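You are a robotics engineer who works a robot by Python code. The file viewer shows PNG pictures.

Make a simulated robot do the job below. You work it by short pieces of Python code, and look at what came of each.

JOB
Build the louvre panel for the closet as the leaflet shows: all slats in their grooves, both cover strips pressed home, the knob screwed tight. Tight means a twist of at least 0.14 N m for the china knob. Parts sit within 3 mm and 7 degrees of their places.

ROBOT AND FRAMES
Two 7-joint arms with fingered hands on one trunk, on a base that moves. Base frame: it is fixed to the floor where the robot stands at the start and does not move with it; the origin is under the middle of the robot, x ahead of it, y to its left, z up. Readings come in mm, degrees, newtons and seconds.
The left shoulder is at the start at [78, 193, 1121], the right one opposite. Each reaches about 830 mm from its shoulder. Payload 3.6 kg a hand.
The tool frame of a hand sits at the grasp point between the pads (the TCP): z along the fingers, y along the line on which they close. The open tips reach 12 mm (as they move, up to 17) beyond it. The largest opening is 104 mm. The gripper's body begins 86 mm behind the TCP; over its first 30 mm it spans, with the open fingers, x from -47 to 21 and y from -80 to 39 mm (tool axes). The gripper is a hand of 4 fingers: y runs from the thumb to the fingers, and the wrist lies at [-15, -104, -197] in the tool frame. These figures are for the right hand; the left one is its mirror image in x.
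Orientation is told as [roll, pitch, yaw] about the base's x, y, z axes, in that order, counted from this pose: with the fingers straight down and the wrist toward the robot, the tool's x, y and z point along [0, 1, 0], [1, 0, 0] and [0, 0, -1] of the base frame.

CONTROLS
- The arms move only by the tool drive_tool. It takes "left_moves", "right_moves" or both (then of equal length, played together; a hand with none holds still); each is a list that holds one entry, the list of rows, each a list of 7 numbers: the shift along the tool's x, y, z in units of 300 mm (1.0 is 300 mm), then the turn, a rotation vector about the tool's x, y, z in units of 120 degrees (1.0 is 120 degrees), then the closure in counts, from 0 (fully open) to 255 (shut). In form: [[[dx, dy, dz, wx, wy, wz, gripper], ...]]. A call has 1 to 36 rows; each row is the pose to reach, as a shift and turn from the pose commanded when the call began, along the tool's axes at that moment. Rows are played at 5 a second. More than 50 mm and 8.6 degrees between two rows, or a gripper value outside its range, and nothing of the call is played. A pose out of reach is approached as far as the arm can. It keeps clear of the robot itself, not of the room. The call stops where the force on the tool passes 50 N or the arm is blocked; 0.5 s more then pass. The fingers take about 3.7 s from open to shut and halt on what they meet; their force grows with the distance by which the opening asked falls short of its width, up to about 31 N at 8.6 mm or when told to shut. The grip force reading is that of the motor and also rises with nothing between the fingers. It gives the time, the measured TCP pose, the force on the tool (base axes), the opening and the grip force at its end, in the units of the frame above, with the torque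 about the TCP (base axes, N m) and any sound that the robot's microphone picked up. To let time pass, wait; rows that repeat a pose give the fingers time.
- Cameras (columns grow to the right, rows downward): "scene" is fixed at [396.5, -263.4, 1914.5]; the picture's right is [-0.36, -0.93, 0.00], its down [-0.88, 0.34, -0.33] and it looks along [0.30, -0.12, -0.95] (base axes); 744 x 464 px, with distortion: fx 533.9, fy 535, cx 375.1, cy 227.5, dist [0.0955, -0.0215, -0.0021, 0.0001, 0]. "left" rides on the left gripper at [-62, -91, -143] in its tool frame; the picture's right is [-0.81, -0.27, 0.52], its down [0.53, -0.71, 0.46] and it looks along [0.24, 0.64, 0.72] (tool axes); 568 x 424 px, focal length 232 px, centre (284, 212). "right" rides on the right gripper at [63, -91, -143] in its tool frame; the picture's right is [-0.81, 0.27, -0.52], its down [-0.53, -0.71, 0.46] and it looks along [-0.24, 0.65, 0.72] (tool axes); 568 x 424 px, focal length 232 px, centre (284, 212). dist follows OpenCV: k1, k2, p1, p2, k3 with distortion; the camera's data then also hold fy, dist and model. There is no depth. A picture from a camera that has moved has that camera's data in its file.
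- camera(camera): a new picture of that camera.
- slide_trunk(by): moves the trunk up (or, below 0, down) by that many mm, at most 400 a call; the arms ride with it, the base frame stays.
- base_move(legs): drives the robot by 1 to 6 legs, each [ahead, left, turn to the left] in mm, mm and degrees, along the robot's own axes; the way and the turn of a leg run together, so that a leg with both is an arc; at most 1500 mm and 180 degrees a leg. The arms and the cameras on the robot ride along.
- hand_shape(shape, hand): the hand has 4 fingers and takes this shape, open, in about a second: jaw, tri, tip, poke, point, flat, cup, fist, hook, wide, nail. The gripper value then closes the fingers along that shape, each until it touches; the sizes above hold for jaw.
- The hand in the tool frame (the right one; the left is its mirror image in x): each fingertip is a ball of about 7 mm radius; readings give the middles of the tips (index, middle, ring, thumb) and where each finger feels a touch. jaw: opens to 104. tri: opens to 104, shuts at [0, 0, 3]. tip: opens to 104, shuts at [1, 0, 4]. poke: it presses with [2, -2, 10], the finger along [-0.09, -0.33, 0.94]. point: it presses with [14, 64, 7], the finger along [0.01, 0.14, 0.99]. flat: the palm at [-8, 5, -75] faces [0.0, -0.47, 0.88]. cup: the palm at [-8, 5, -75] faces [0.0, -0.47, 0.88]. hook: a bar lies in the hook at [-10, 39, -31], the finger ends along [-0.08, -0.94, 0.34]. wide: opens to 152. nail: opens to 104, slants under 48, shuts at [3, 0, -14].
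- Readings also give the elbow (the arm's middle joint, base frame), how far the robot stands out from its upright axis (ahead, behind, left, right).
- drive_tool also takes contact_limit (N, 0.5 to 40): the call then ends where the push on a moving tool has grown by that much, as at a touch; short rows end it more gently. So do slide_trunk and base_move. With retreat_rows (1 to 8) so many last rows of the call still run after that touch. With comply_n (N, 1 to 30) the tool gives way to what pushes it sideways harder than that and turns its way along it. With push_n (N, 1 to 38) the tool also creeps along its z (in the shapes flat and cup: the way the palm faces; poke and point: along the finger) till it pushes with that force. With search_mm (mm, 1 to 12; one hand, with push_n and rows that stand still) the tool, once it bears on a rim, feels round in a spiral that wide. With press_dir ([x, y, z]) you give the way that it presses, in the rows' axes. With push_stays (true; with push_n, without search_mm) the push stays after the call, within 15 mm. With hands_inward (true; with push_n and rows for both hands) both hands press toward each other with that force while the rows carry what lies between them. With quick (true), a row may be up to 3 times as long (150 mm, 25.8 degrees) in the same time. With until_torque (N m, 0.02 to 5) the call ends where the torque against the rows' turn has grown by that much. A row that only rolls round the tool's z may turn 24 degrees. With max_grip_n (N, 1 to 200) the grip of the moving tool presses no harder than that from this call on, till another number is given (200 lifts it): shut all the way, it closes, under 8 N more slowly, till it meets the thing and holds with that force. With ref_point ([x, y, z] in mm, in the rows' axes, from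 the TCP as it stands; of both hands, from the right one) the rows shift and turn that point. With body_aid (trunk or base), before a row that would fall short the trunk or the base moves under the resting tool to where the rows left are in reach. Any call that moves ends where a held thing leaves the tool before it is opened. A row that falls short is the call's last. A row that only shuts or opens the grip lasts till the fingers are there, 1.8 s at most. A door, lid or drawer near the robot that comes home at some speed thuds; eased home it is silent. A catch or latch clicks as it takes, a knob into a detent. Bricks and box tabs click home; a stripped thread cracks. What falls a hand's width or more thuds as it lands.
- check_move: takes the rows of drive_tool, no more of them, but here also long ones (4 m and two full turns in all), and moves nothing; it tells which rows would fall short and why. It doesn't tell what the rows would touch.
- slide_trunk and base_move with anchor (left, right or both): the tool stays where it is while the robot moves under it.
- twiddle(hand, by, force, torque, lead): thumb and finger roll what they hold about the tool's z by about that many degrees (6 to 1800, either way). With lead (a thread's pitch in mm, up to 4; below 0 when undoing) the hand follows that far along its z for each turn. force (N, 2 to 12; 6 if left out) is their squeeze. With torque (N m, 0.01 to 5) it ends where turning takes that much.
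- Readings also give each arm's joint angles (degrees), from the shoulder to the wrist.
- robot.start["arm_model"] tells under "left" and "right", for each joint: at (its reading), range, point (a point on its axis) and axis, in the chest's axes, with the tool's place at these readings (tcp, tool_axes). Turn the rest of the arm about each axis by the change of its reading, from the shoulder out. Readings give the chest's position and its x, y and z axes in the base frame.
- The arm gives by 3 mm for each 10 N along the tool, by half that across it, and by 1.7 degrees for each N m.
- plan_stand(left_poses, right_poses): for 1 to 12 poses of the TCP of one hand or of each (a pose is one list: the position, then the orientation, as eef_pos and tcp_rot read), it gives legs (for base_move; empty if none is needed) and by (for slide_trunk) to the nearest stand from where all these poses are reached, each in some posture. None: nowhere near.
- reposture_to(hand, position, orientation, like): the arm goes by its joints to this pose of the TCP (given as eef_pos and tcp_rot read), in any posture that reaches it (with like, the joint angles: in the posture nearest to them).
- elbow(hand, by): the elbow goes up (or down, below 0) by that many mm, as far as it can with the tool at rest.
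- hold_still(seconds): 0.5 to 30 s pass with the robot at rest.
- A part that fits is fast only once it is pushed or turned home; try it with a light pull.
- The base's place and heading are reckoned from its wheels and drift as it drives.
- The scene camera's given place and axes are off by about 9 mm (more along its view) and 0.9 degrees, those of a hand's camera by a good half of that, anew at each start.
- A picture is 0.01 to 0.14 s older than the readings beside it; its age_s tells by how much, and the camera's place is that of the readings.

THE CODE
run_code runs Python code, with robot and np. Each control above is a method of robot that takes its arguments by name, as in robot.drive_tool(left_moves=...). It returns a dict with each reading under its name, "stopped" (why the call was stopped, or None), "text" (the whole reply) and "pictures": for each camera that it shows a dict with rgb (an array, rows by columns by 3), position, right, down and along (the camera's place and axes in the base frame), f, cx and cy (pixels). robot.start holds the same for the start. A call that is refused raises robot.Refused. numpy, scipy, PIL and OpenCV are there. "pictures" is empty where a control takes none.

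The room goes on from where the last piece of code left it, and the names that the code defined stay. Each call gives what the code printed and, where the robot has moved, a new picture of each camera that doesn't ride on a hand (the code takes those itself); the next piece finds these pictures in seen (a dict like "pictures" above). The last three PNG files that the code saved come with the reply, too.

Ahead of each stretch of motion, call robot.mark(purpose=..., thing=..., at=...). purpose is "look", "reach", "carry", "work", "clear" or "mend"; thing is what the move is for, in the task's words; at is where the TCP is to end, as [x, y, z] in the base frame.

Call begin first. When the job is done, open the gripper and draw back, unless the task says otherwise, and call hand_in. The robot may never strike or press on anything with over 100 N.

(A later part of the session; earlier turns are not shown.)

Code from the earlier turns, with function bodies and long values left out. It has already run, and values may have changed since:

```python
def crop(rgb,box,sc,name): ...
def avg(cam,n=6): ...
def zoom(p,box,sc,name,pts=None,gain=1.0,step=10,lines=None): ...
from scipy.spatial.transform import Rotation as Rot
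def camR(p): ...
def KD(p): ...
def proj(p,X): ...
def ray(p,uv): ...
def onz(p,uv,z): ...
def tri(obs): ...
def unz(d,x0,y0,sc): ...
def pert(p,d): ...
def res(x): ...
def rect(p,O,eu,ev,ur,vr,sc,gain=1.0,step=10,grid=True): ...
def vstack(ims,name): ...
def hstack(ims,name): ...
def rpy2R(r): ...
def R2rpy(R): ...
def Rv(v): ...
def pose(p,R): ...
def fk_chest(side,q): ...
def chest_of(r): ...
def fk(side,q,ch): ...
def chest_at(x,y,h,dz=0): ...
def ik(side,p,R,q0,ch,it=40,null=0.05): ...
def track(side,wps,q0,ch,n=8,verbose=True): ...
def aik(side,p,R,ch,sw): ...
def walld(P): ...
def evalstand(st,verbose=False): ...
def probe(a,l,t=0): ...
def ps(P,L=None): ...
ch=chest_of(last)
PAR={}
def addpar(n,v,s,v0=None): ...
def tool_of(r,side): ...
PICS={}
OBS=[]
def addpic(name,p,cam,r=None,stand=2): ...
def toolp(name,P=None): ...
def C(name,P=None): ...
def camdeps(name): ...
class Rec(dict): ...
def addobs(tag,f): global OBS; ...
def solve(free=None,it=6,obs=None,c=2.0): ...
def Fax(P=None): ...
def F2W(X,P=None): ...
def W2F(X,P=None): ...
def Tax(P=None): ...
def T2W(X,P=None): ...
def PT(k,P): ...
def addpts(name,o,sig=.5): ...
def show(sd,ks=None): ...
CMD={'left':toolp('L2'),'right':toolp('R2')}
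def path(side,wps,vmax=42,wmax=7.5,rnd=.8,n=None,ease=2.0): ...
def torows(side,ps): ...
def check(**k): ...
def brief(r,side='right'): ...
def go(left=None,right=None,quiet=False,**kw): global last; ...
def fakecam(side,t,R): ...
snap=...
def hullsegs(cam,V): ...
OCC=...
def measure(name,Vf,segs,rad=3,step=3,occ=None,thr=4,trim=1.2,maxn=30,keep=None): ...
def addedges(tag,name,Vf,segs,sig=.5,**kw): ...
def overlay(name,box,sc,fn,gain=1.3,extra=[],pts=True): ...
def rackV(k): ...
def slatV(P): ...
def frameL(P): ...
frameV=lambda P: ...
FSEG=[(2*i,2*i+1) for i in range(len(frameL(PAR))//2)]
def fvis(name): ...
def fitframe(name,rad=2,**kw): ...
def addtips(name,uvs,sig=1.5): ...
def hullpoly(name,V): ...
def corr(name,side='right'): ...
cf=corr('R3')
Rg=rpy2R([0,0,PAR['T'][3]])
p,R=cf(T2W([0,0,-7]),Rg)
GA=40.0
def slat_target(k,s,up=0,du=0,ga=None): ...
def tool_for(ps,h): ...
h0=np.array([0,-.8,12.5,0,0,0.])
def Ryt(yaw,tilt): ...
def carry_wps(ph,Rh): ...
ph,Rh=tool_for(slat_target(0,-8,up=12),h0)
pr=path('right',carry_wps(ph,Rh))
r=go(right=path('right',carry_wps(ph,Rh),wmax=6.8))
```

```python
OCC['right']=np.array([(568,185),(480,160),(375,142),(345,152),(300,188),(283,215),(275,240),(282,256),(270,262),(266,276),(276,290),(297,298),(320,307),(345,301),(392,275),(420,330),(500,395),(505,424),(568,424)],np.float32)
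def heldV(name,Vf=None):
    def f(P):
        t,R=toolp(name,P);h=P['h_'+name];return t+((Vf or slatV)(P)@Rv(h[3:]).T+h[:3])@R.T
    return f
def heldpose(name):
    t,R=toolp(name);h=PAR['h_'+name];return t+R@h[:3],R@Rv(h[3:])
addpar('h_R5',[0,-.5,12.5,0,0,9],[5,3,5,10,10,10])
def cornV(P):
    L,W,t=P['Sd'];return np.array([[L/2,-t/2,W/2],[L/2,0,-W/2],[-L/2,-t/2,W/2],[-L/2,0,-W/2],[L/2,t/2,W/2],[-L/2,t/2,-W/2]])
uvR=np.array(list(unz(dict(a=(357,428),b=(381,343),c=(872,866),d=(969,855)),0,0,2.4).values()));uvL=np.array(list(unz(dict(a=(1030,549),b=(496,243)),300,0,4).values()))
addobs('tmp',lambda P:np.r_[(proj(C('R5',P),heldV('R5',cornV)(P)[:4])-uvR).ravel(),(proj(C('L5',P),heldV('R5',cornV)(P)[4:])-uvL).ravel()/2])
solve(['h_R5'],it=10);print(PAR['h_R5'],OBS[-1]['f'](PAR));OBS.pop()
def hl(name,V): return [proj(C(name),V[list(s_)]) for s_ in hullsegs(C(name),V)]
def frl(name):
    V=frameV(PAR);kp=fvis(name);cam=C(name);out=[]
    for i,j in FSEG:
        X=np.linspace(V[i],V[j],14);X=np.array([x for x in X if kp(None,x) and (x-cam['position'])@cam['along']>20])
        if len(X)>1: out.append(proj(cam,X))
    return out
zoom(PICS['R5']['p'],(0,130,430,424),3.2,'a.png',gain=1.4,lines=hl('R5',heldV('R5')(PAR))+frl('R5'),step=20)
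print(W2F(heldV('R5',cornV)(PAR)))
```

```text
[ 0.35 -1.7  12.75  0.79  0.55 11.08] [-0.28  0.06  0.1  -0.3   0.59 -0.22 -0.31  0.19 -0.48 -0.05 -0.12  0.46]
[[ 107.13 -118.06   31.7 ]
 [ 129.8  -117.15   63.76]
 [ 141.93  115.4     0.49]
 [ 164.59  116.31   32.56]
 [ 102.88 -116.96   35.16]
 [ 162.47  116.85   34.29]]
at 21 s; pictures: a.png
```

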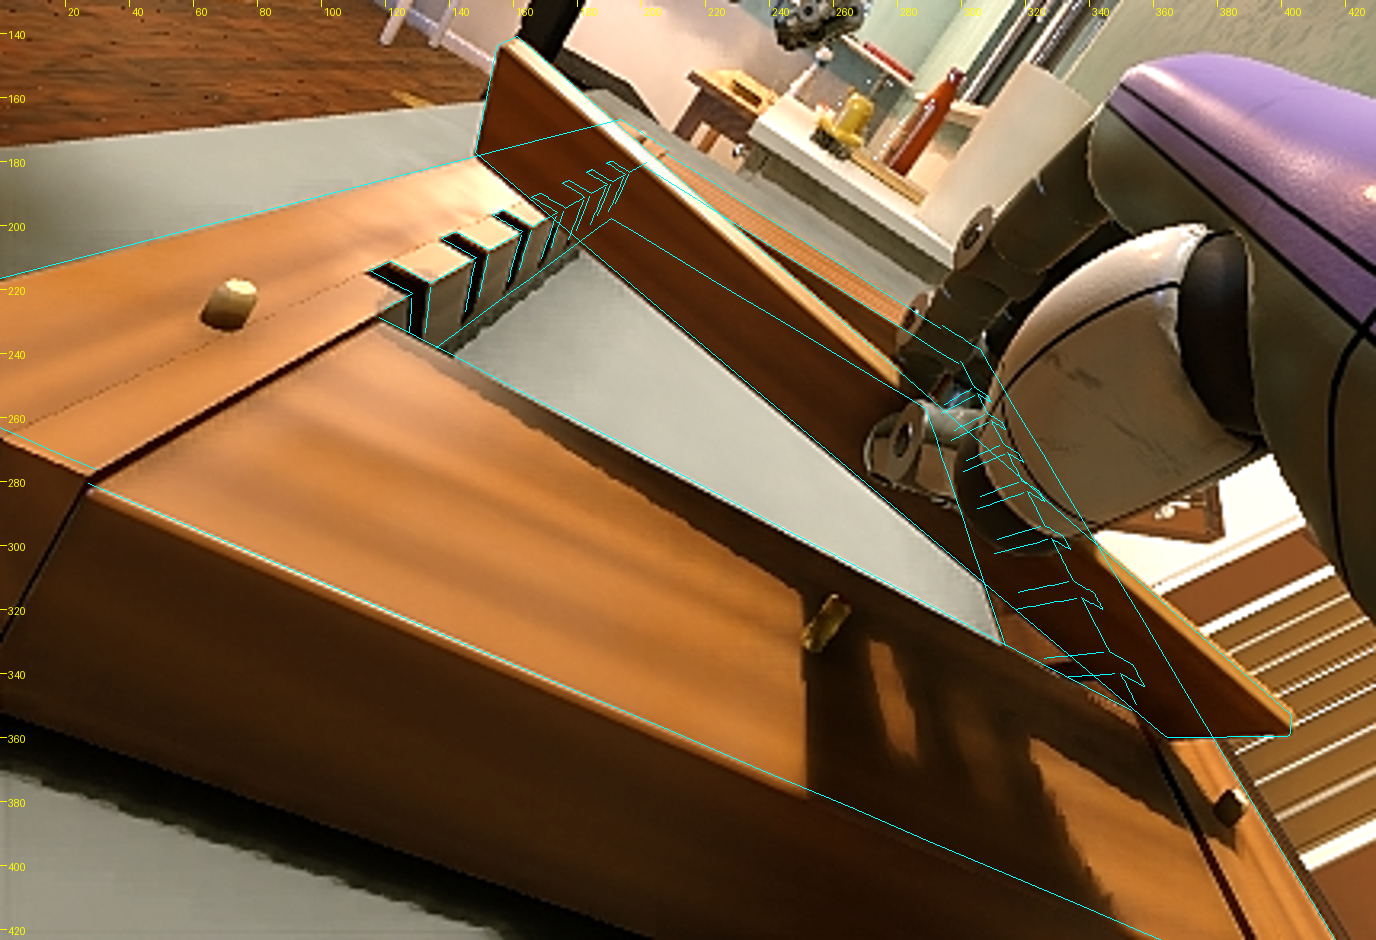

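```python
def fitheld(name,lname=None,rads=(3,2,1.3),full=False,extra_occ=None,slats=(),sig=.6):
    Vf=heldV(name)
    for rad in rads:
        for n in (name,lname):
            if n is None: continue
            oc=[]
            if n==lname:
                t,R=toolp(name);oc=[hullpoly(n,t+np.array([[x,y,z] for x in (-42,22) for y,z in ((20,16),(-20,14),(50,-40),(-70,-70),(40,-130),(-90,-130))])@R.T)]
            addedges('held',n,Vf,hullsegs(C(n),Vf(PAR)),rad=rad,maxn=24,trim=.8,step=1.5,sig=sig if n==name else 1.2,occ=oc)
            fitframe(n,min(rad,2),sig=.8 if n==name else 1.2,occ=oc+[hullpoly(n,Vf(PAR))]+(extra_occ(n) if extra_occ else []))
        sd=solve(None if full else ['h_'+name,'e_'+name]+(['e_'+lname] if lname else []),it=4)
    return sd
for k in range(1,4):
    addedges('sl%d'%k,'R4',rackV(k),hullsegs(C('R4'),rackV(k)(PAR)),rad=2,occ=[hullpoly('R4',rackV(k-1)(PAR))],maxn=8,sig=.8,trim=.6,step=1.5)
sd=fitheld('R5','L5',full=True)
show(sd,['T','Sd','m_right','m_left','F','Fd','G','h_R5','e_R5','e_L5','e_R4'])
overlay('R5',(95,135,215,250),9,'a.png',gain=1.6);overlay('R5',(300,285,420,400),9,'b.png',gain=2.2);overlay('L5',(380,40,568,200),6,'c.png')
print(W2F(heldV('R5',cornV)(PAR)))
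```

```text
T [ 691.08 -715.52  846.69   -6.98   39.87] +- [0.76 0.74 1.   0.13 0.13]
Sd [237.82  39.73   5.39] +- [0.57 0.28 0.19]
m_right [-0.5  -0.82  5.28  0.36  0.03 -0.05] +- [0.75 0.6  0.7  0.07 0.07 0.07]
m_left [ 0.59  0.91 -0.6   0.01  0.02  0.01] +- [0.94 1.   0.9  0.06 0.08 0.08]
F [ 756.1  -199.21  840.12   -9.39] +- [0.67 0.72 0.93 0.09]
Fd [199.77 144.92 110.65 132.36  38.26   2.06] +- [0.36 0.27 0.21 0.24 0.18 0.11]
G [14.58 34.01  8.8   9.96 40.36] +- [0.12 0.07 0.15 0.13 0.43]
h_R5 [-0.15 -1.73 12.92  2.5   0.39 11.  ] +- [0.61 0.6  0.88 0.33 0.16 0.15]
e_R5 [ 0.01  0.06  0.01  0.01 -0.01  0.01] +- [0.59 0.64 0.53 0.05 0.05 0.05]
e_L5 [-0.05 -0.17 -0.27  0.03  0.    0.01] +- [0.47 0.48 0.46 0.05 0.05 0.05]
e_R4 [-0.07  0.05  0.25  0.    0.   -0.01] +- [0.48 0.46 0.49 0.06 0.06 0.06]
[[ 106.92 -117.75   31.09]
 [ 129.04 -116.86   64.2 ]
 [ 142.36  115.5     1.19]
 [ 164.48  116.39   34.3 ]
 [ 102.72 -116.7    34.31]
 [ 162.38  116.91   35.9 ]]
at 21 s; pictures: a.png, b.png, c.png
```

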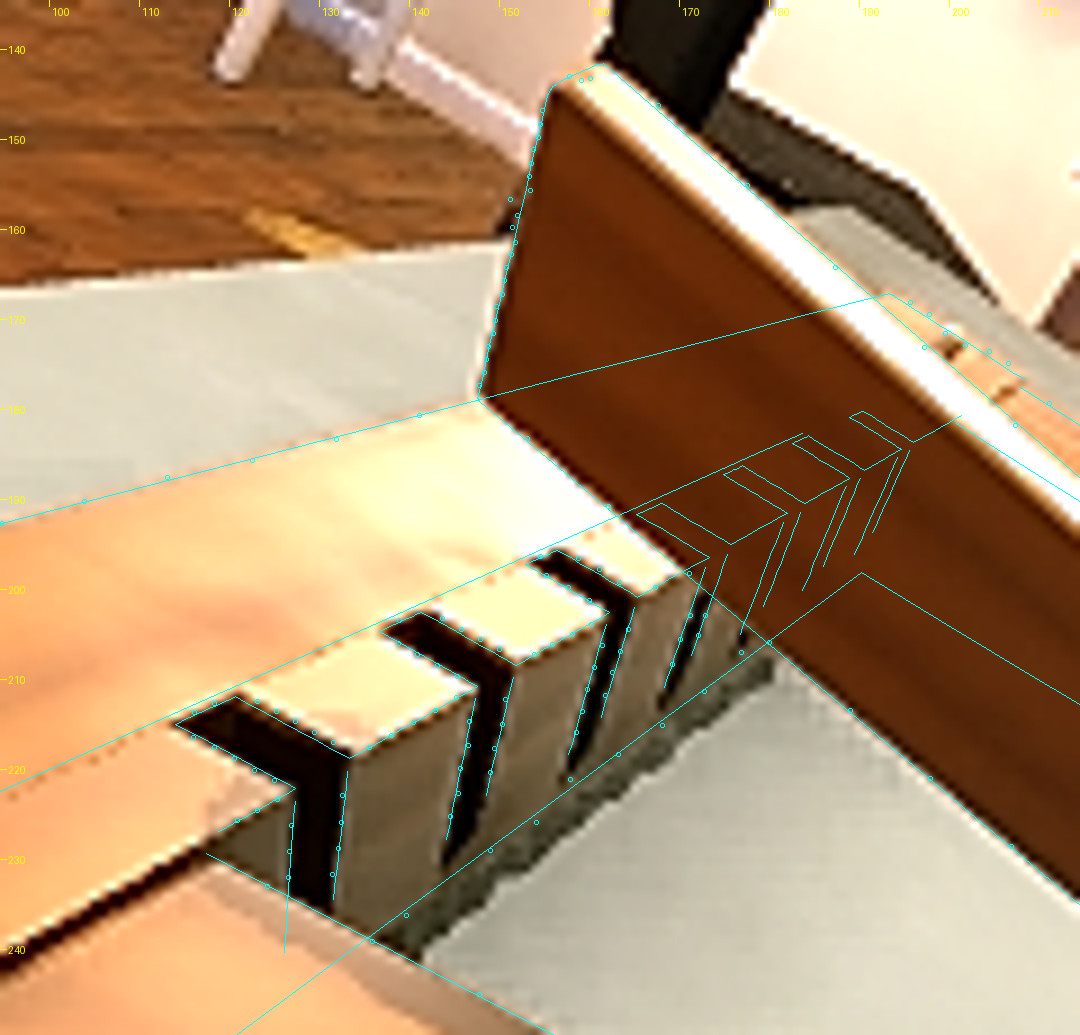

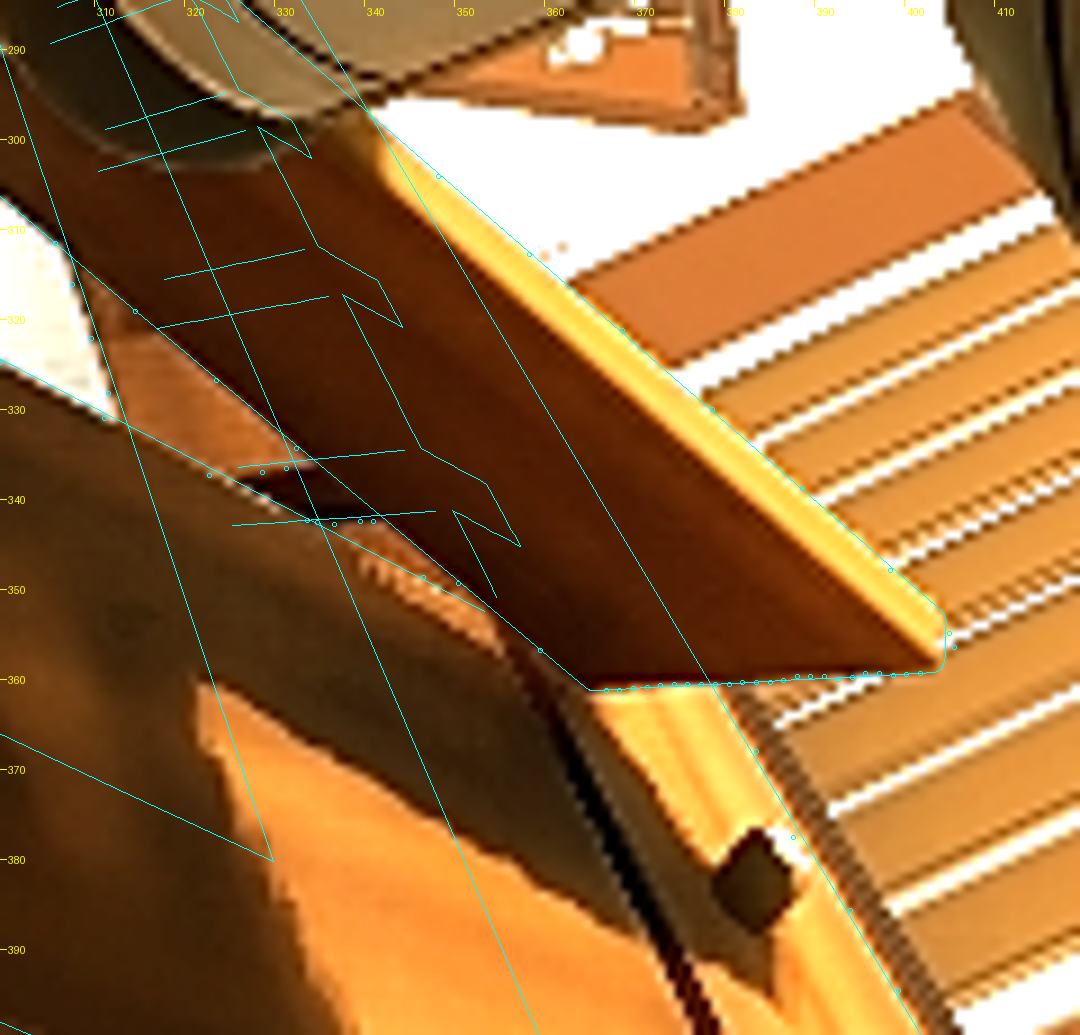

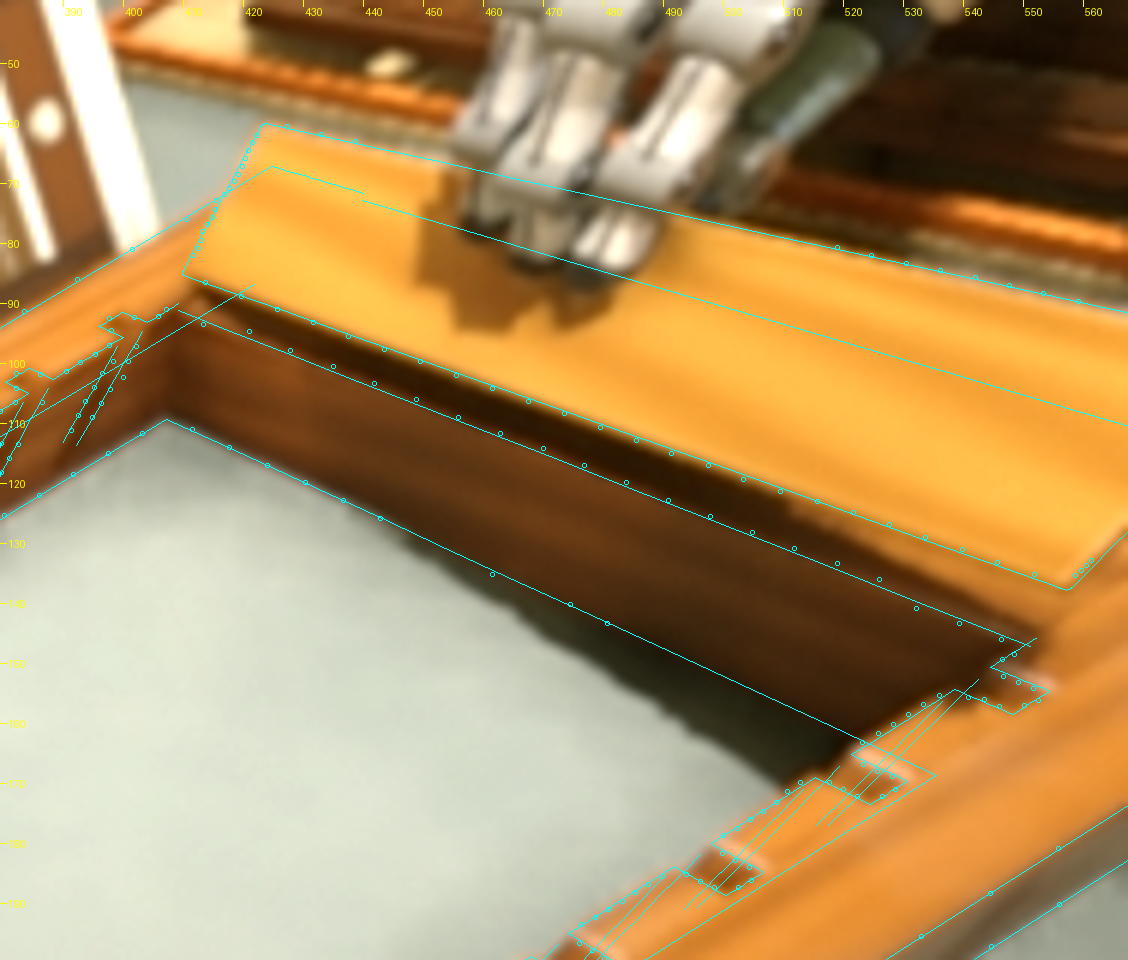

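```python
cf=corr('R5');p,R=cf(*tool_for(slat_target(0,-7),PAR['h_R5']));print(p,R2rpy(R))
p1,R1=cf(*tool_for(slat_target(0,-10,up=9),PAR['h_R5']))
robot.mark(purpose='carry',thing='slat',at=p.tolist())
r=go(right=path('right',[(p1,R1),(p,R)],vmax=8,wmax=4,rnd=.4))
snap('R6');snap('L6','left');corr('R6')
addpar('h_R6',PAR['h_R5'],[1,1,1,3,3,3])
sd=fitheld('R6','L6');show(sd)
def relerr(name,k):
    """lower-edge ends of the held slat against groove k: (across, along slat, depth) for near and far end; tilt"""
    c,R=heldpose(name);c0,R0_=slat_target(k,0);L,W,t=PAR['Sd']
    out=[R0_.T@(c+R@[sx*L/2,0,W/2]-c0-R0_@[sx*L/2,0,W/2]) for sx in (1,-1)]
    print('near end (len,across,depth)',out[0],'far end',out[1],'rot',Rot.from_matrix(R0_.T@R).as_rotvec(degrees=True));return out
relerr('R6',0)
overlay('R6',(85,135,205,250),9,'a.png',gain=1.6,pts=False);overlay('R6',(300,270,420,385),9,'b.png',gain=2.2,pts=False);overlay('L6',(380,40,568,200),6,'c.png',pts=False)
```

```text
[ 732.77 -338.71  870.72] [-10.15 -41.52  95.67]
right t 22.9 pos [734.8, -337.1, 869.2] cmd [ 732.77 -338.71  870.72] fk [ 732.54 -339.34  869.58] rot [-10.1, -41.2, 95.5] cmd [-10.15 -41.52  95.67]
  F [0.3, -0.5, -0.5] M [-0.01, 0.01, 0.0] w 0.7 gf 31.0 tips [[5.9, 7.2, 3.5], [-9.1, 5.1, 2.3], [-26.7, 2.1, -0.5], [1.9, -7.7, 2.1]] q [49.7, 61.9, -28.8, 99.7, -39.3, 55.4, 86.5] elbow [478.0, -681.8, 976.0]
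  > right_touch: [[6.4, 4.2, 4.2], [-7.6, -0.1, 2.9], [-27.0, -3.4, 0.5], [1.6, -4.5, 2.2]]
  > right joints allow a turn about the tool's z of: [60.0, -360.0]
h_R6 [ 0.28 -1.74 13.01  2.68  0.61 10.87] +- [0.2  0.13 0.17 0.25 0.14 0.1 ]
e_R6 [-0.92 -0.2   1.43  0.   -0.03  0.02] +- [0.16 0.18 0.11 0.04 0.04 0.05]
e_L6 [-0.02 -0.14 -0.27  0.02  0.02  0.01] +- [0.21 0.22 0.34 0.05 0.05 0.04]
near end (len,across,depth) [ 0.16 -0.81 -6.4 ] far end [ 0.16  0.45 -5.81] rot [ 0.56  0.14 -0.3 ]
at 23 s; pictures: scene, a.png, b.png, c.png
```

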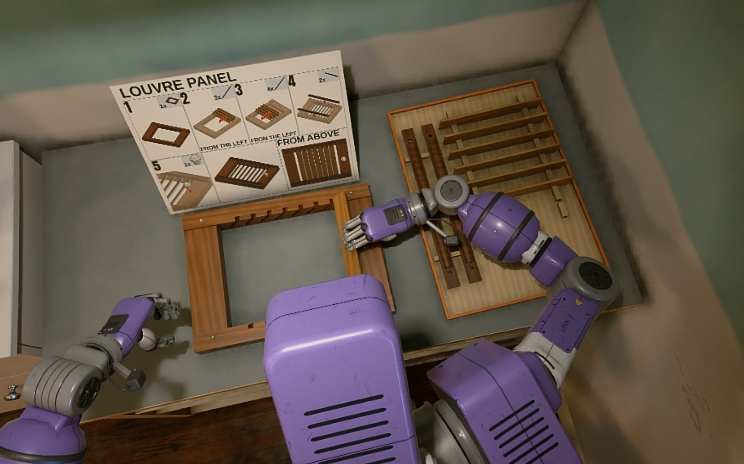

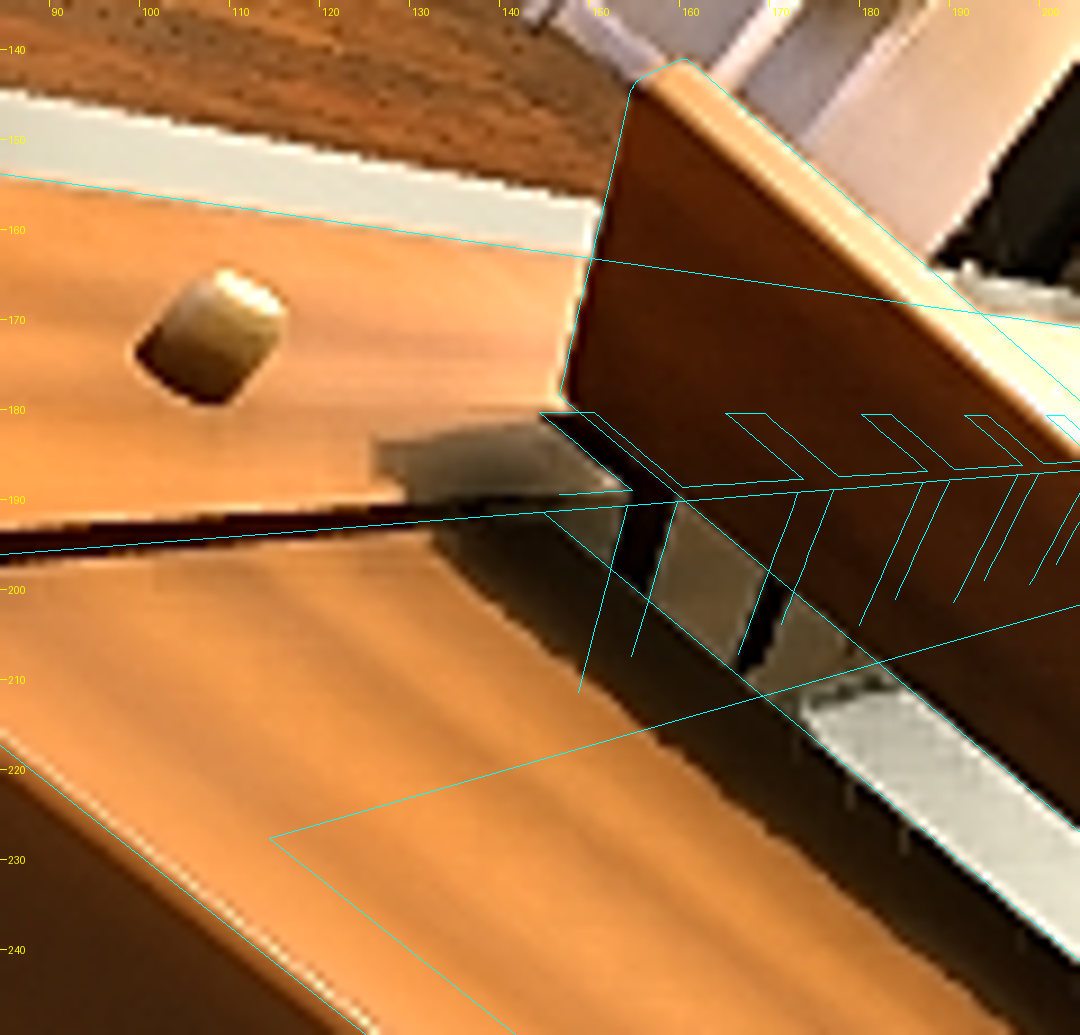

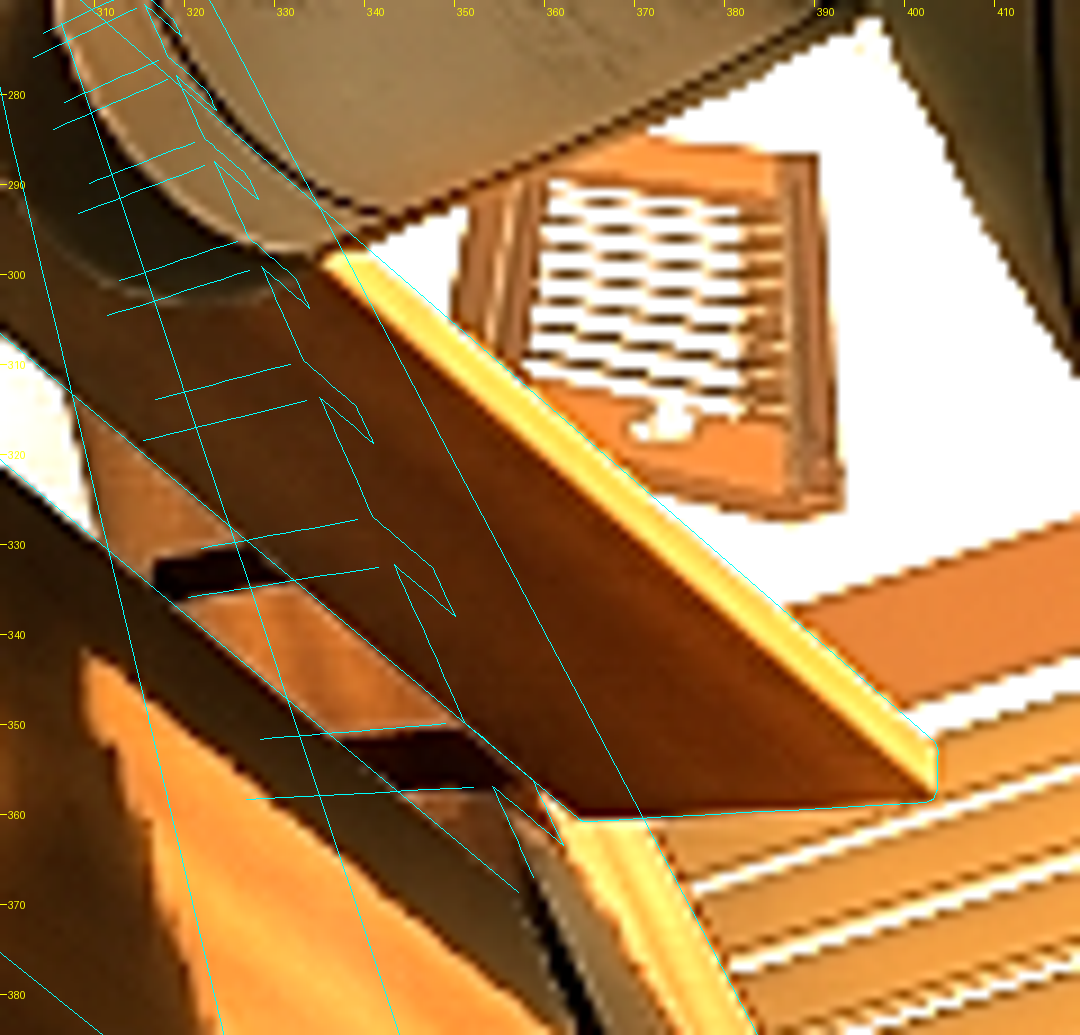

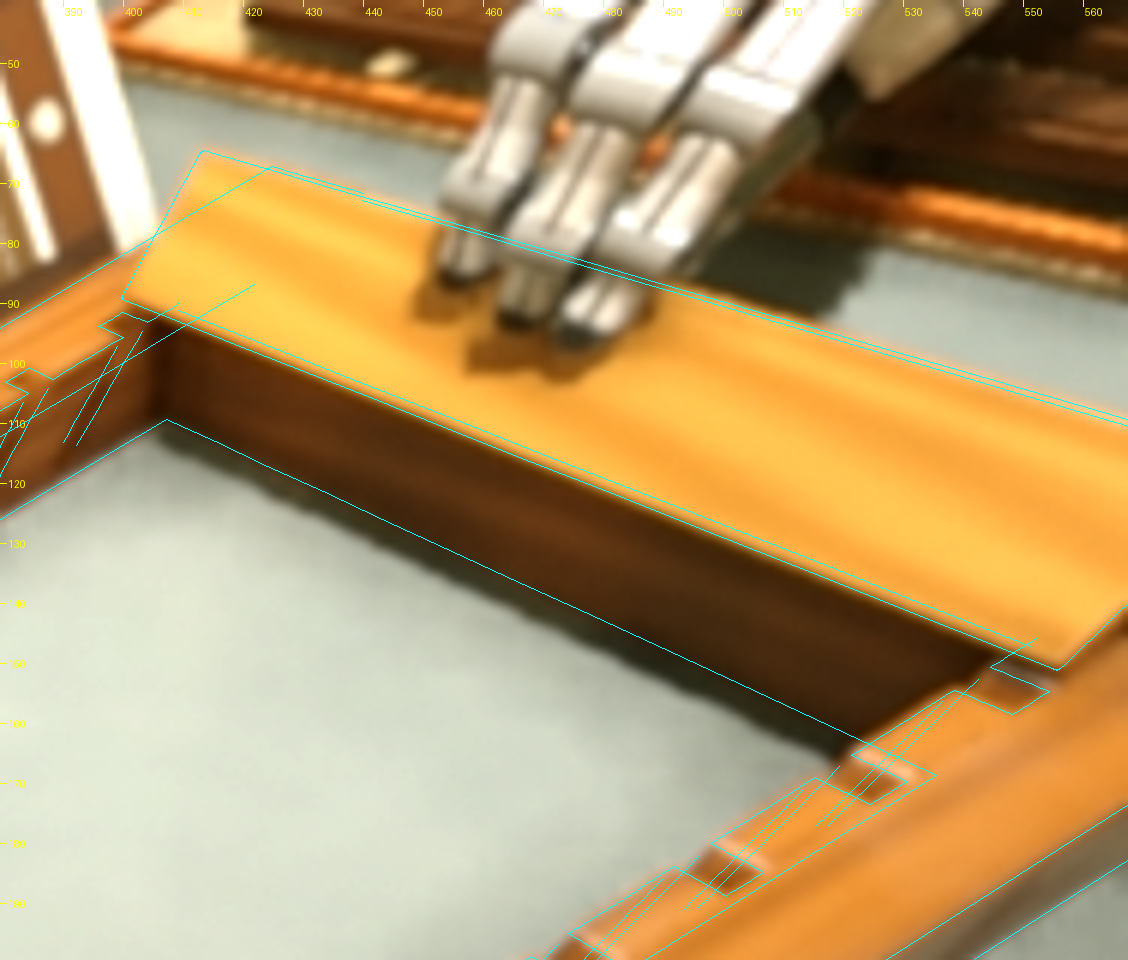

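```python
t,R=toolp('R6');st=F2W([166,0,8.6])
for s_ in (10,14,18):
    tt,RR=tool_for(slat_target(0,s_),PAR['h_R6']);print(s_,'stud top in tool',RR.T@(st-tt),'tcp in frame',W2F(tt))
cam=C('R6');pp=[st]+[t+R@(tool_for(slat_target(0,s_),PAR['h_R6'])[1].T@(st-tool_for(slat_target(0,s_),PAR['h_R6'])[0])) for s_ in (10,14,18)]
zoom(PICS['R6']['p'],(230,230,360,350),8,'a.png',gain=2,pts=proj(cam,pp))
zoom(PICS['L6']['p'],(430,0,568,120),7,'b.png',gain=1.5,pts=proj(C('L6'),pp))
zoom(PICS['R5']['p'],(210,40,300,160),8,'c.png',gain=1.5)
```

```text
10 stud top in tool [  5.94 -32.13 -16.95] tcp in frame [130.49  -0.13  18.32]
14 stud top in tool [  5.88 -31.95 -20.95] tcp in frame [127.92  -0.13  15.25]
18 stud top in tool [  5.82 -31.77 -24.94] tcp in frame [125.35  -0.13  12.19]
at 23 s; pictures: a.png, b.png, c.png
```

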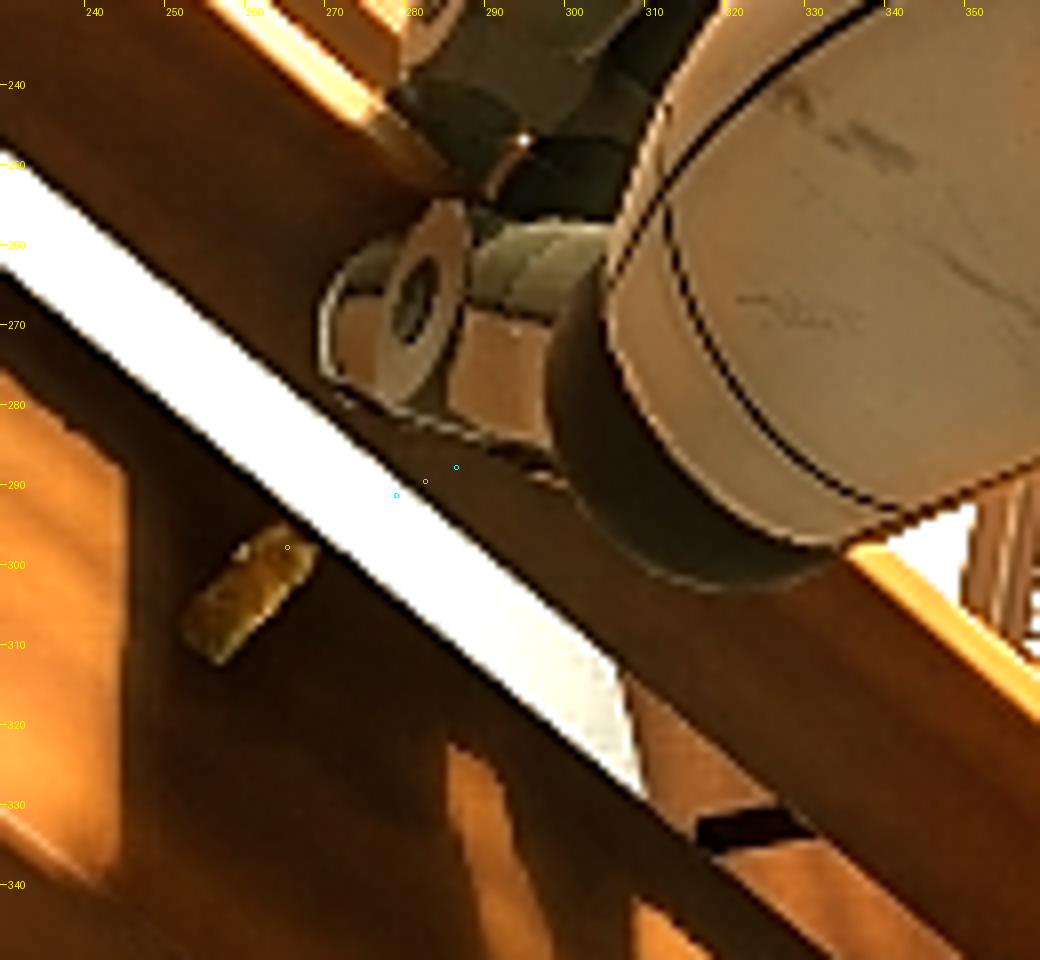

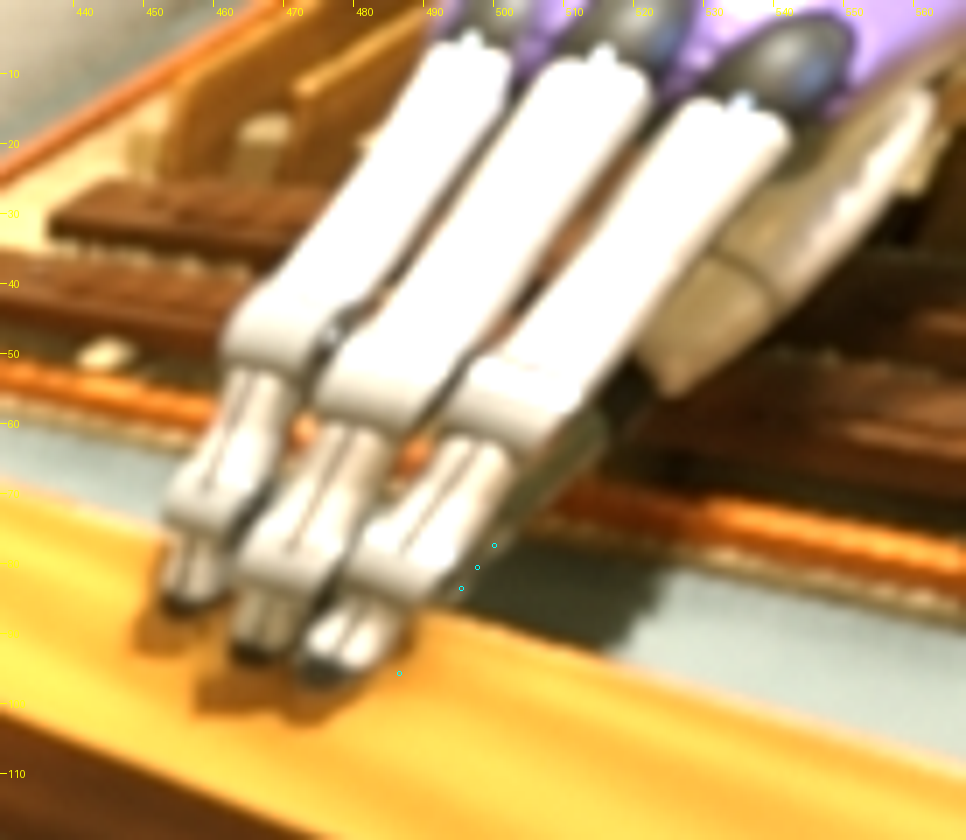

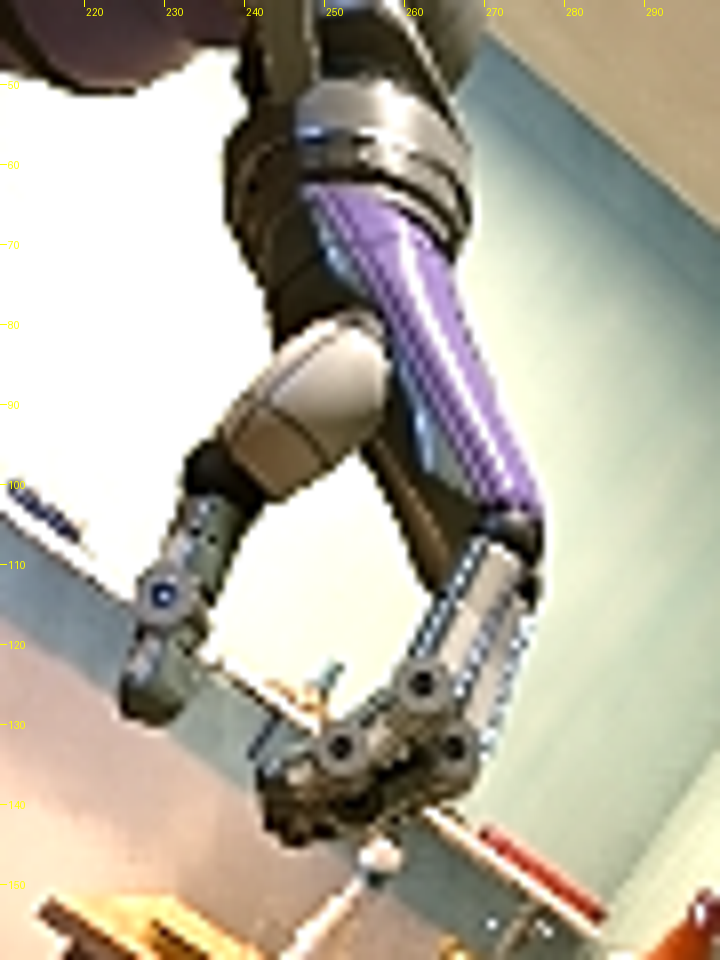

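```python
def insert_rows(name,k,s0,s1,step=3.5,du=.25):
    cf=corr(name);n=int(np.ceil((s1-s0)/step))
    return [(*cf(*tool_for(slat_target(k,s_,du=du),PAR['h_'+name])),255) for s_ in np.linspace(s0,s1,n+1)]
pr=insert_rows('R6',0,-4.5,12.5)
robot.mark(purpose='carry',thing='slat',at=pr[-1][0].tolist())
r=go(right=pr,contact_limit=4)
snap('R7');snap('L7','left');corr('R7')
addpar('h_R7',PAR['h_R6'],[1,1,1,3,3,3])
zoom(PICS['R7']['p'],(100,110,430,390),4,'a.png',gain=1.6,lines=hl('R7',heldV('R7')(PAR)),step=20);zoom(PICS['L7']['p'],(380,40,568,200),6,'b.png',gain=1.2)
```

```text
right t 24.6 pos [734.6, -326.7, 855.4] cmd [ 734.75 -327.29  856.39] fk [ 734.47 -327.86  855.15] rot [-10.1, -42.1, 95.5] cmd [-10.23 -42.09  95.4 ]
  F [-0.2, -0.4, -1.1] M [-0.05, -0.03, 0.0] w 0.0 gf 31.0 tips [[5.9, 7.2, 3.5], [-12.8, 4.2, 2.5], [-26.9, 1.6, -0.6], [0.6, -8.4, 2.5]] q [49.9, 59.0, -30.1, 97.9, -40.2, 55.1, 85.1] elbow [481.2, -670.1, 961.4]
  > right_touch: [[6.5, 3.3, 4.6], [-12.2, 0.4, 2.0], [-25.9, -2.6, 0.6], [0.2, -3.8, 2.7]]
  > right joints allow a turn about the tool's z of: [200.0, -360.0]
at 25 s; pictures: scene, a.png, b.png
```

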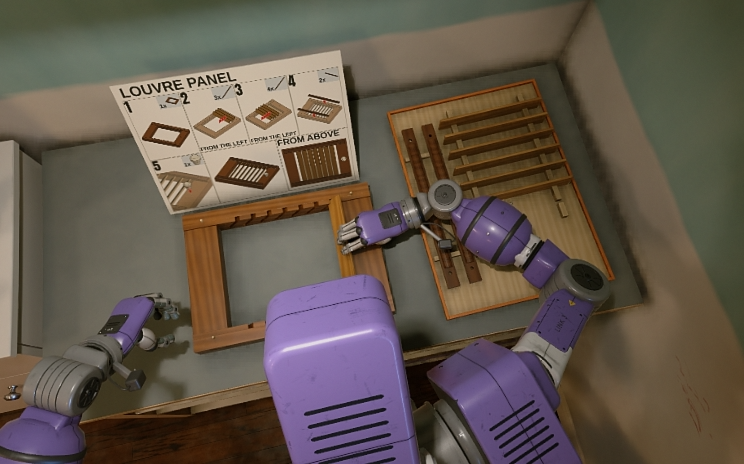

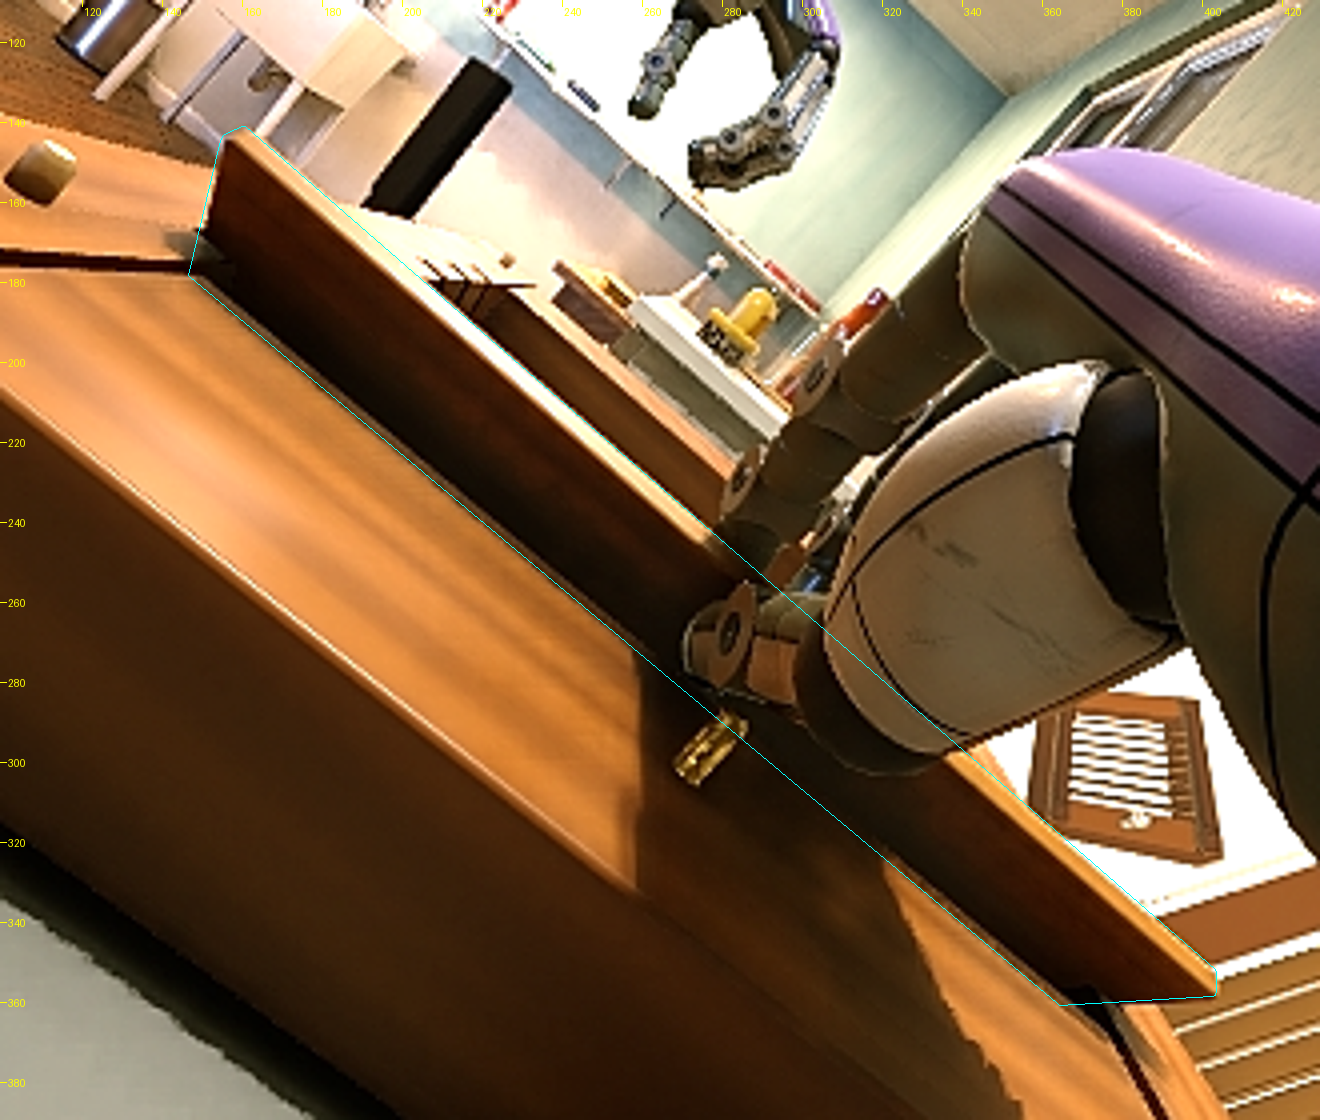

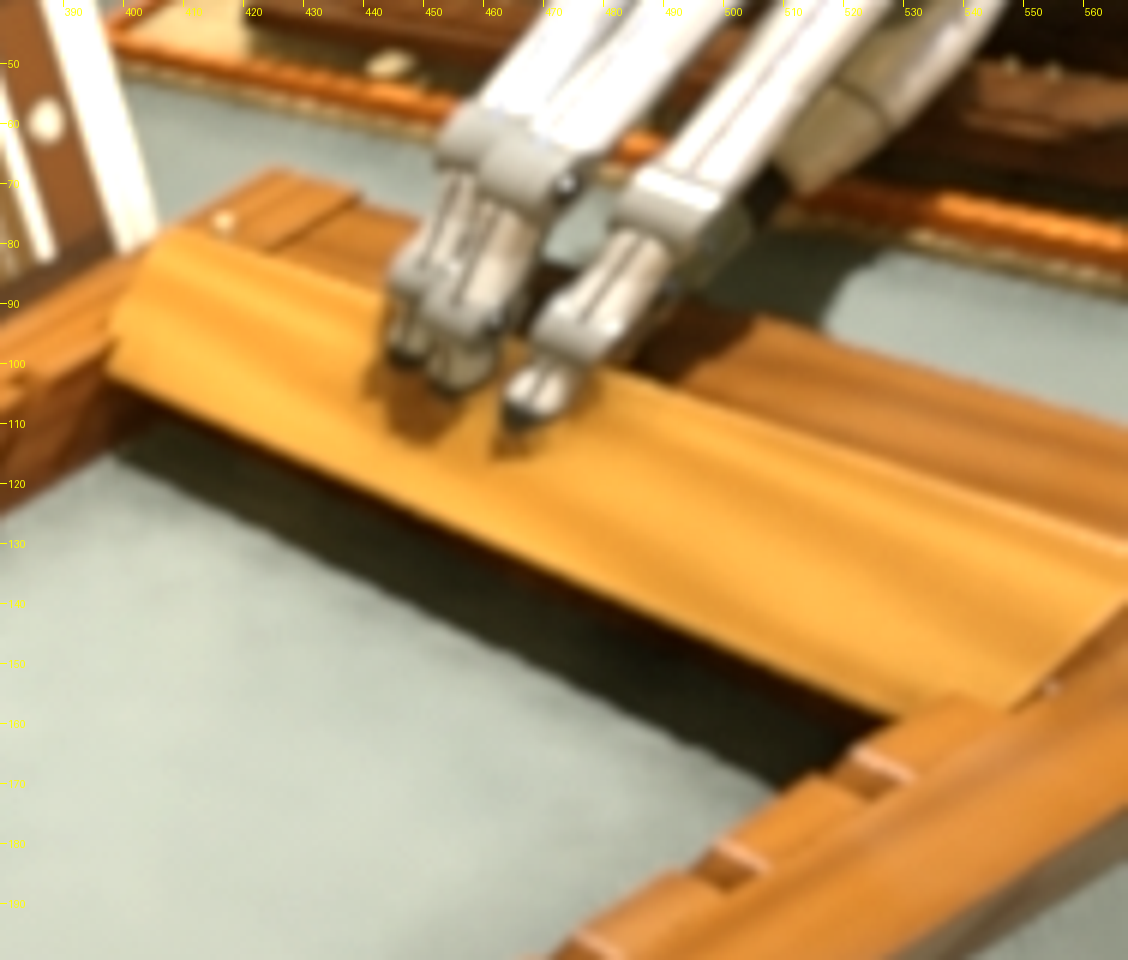

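```python
p,R=CMD['right']
robot.mark(purpose='clear',thing='slat',at=(p+R@[0,2,-3]).tolist())
r=go(right=[(p,R,240),(p+R@[0,.7,-.5],R,228),(p+R@[0,1.8,-2],R,220),(p+R@[0,2,-3],R,220)])
snap('R8');snap('L8','left')
def seatV(k):
    def f(P):
        e=P['seat%d'%k];a=np.radians(GA);zf=np.array([-np.sin(a),0,-np.cos(a)]);Rf=np.array([[0,-1,0],[-np.cos(a),0,np.sin(a)],zf]).T
        m=np.array([P['G'][0]+(3-k)*P['G'][1],0,0])
        return F2W(m+(slatV(P)@Rv(e[3:]).T+e[:3])@Rf.T,P)
    return f
for k in range(7): addpar('seat%d'%k,[0,-.6,23,0,0,0],[1.5,.5,10,1.5,2,.3])
zoom(PICS['R8']['p'],(100,110,430,390),3,'a.png',gain=1.6,step=20);zoom(PICS['L8']['p'],(380,40,568,200),6,'b.png',gain=1.2,lines=hl('L8',seatV(0)(PAR)))
```

```text
right t 26.3 pos [734.9, -327.1, 860.2] cmd [ 734.27 -327.83  859.92] fk [ 733.28 -327.88  859.15] rot [-10.2, -42.1, 95.6] cmd [-10.23 -42.09  95.4 ]
  F [0.8, 1.8, 2.7] M [-0.03, -0.01, 0.05] w 14.6 gf 0.1 tips [[5.7, 13.7, 4.5], [-11.6, 13.9, 3.9], [-26.6, 15.2, 0.2], [-1.4, -16.0, 2.6]] q [50.0, 59.5, -30.0, 98.6, -40.1, 54.9, 85.7] elbow [480.0, -668.1, 968.8]
  > right_touch: [-, -, -, [4.4, -33.0, -15.0]]
  > right joints allow a turn about the tool's z of: [200.0, -360.0]
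at 26 s; pictures: scene, a.png, b.png
```

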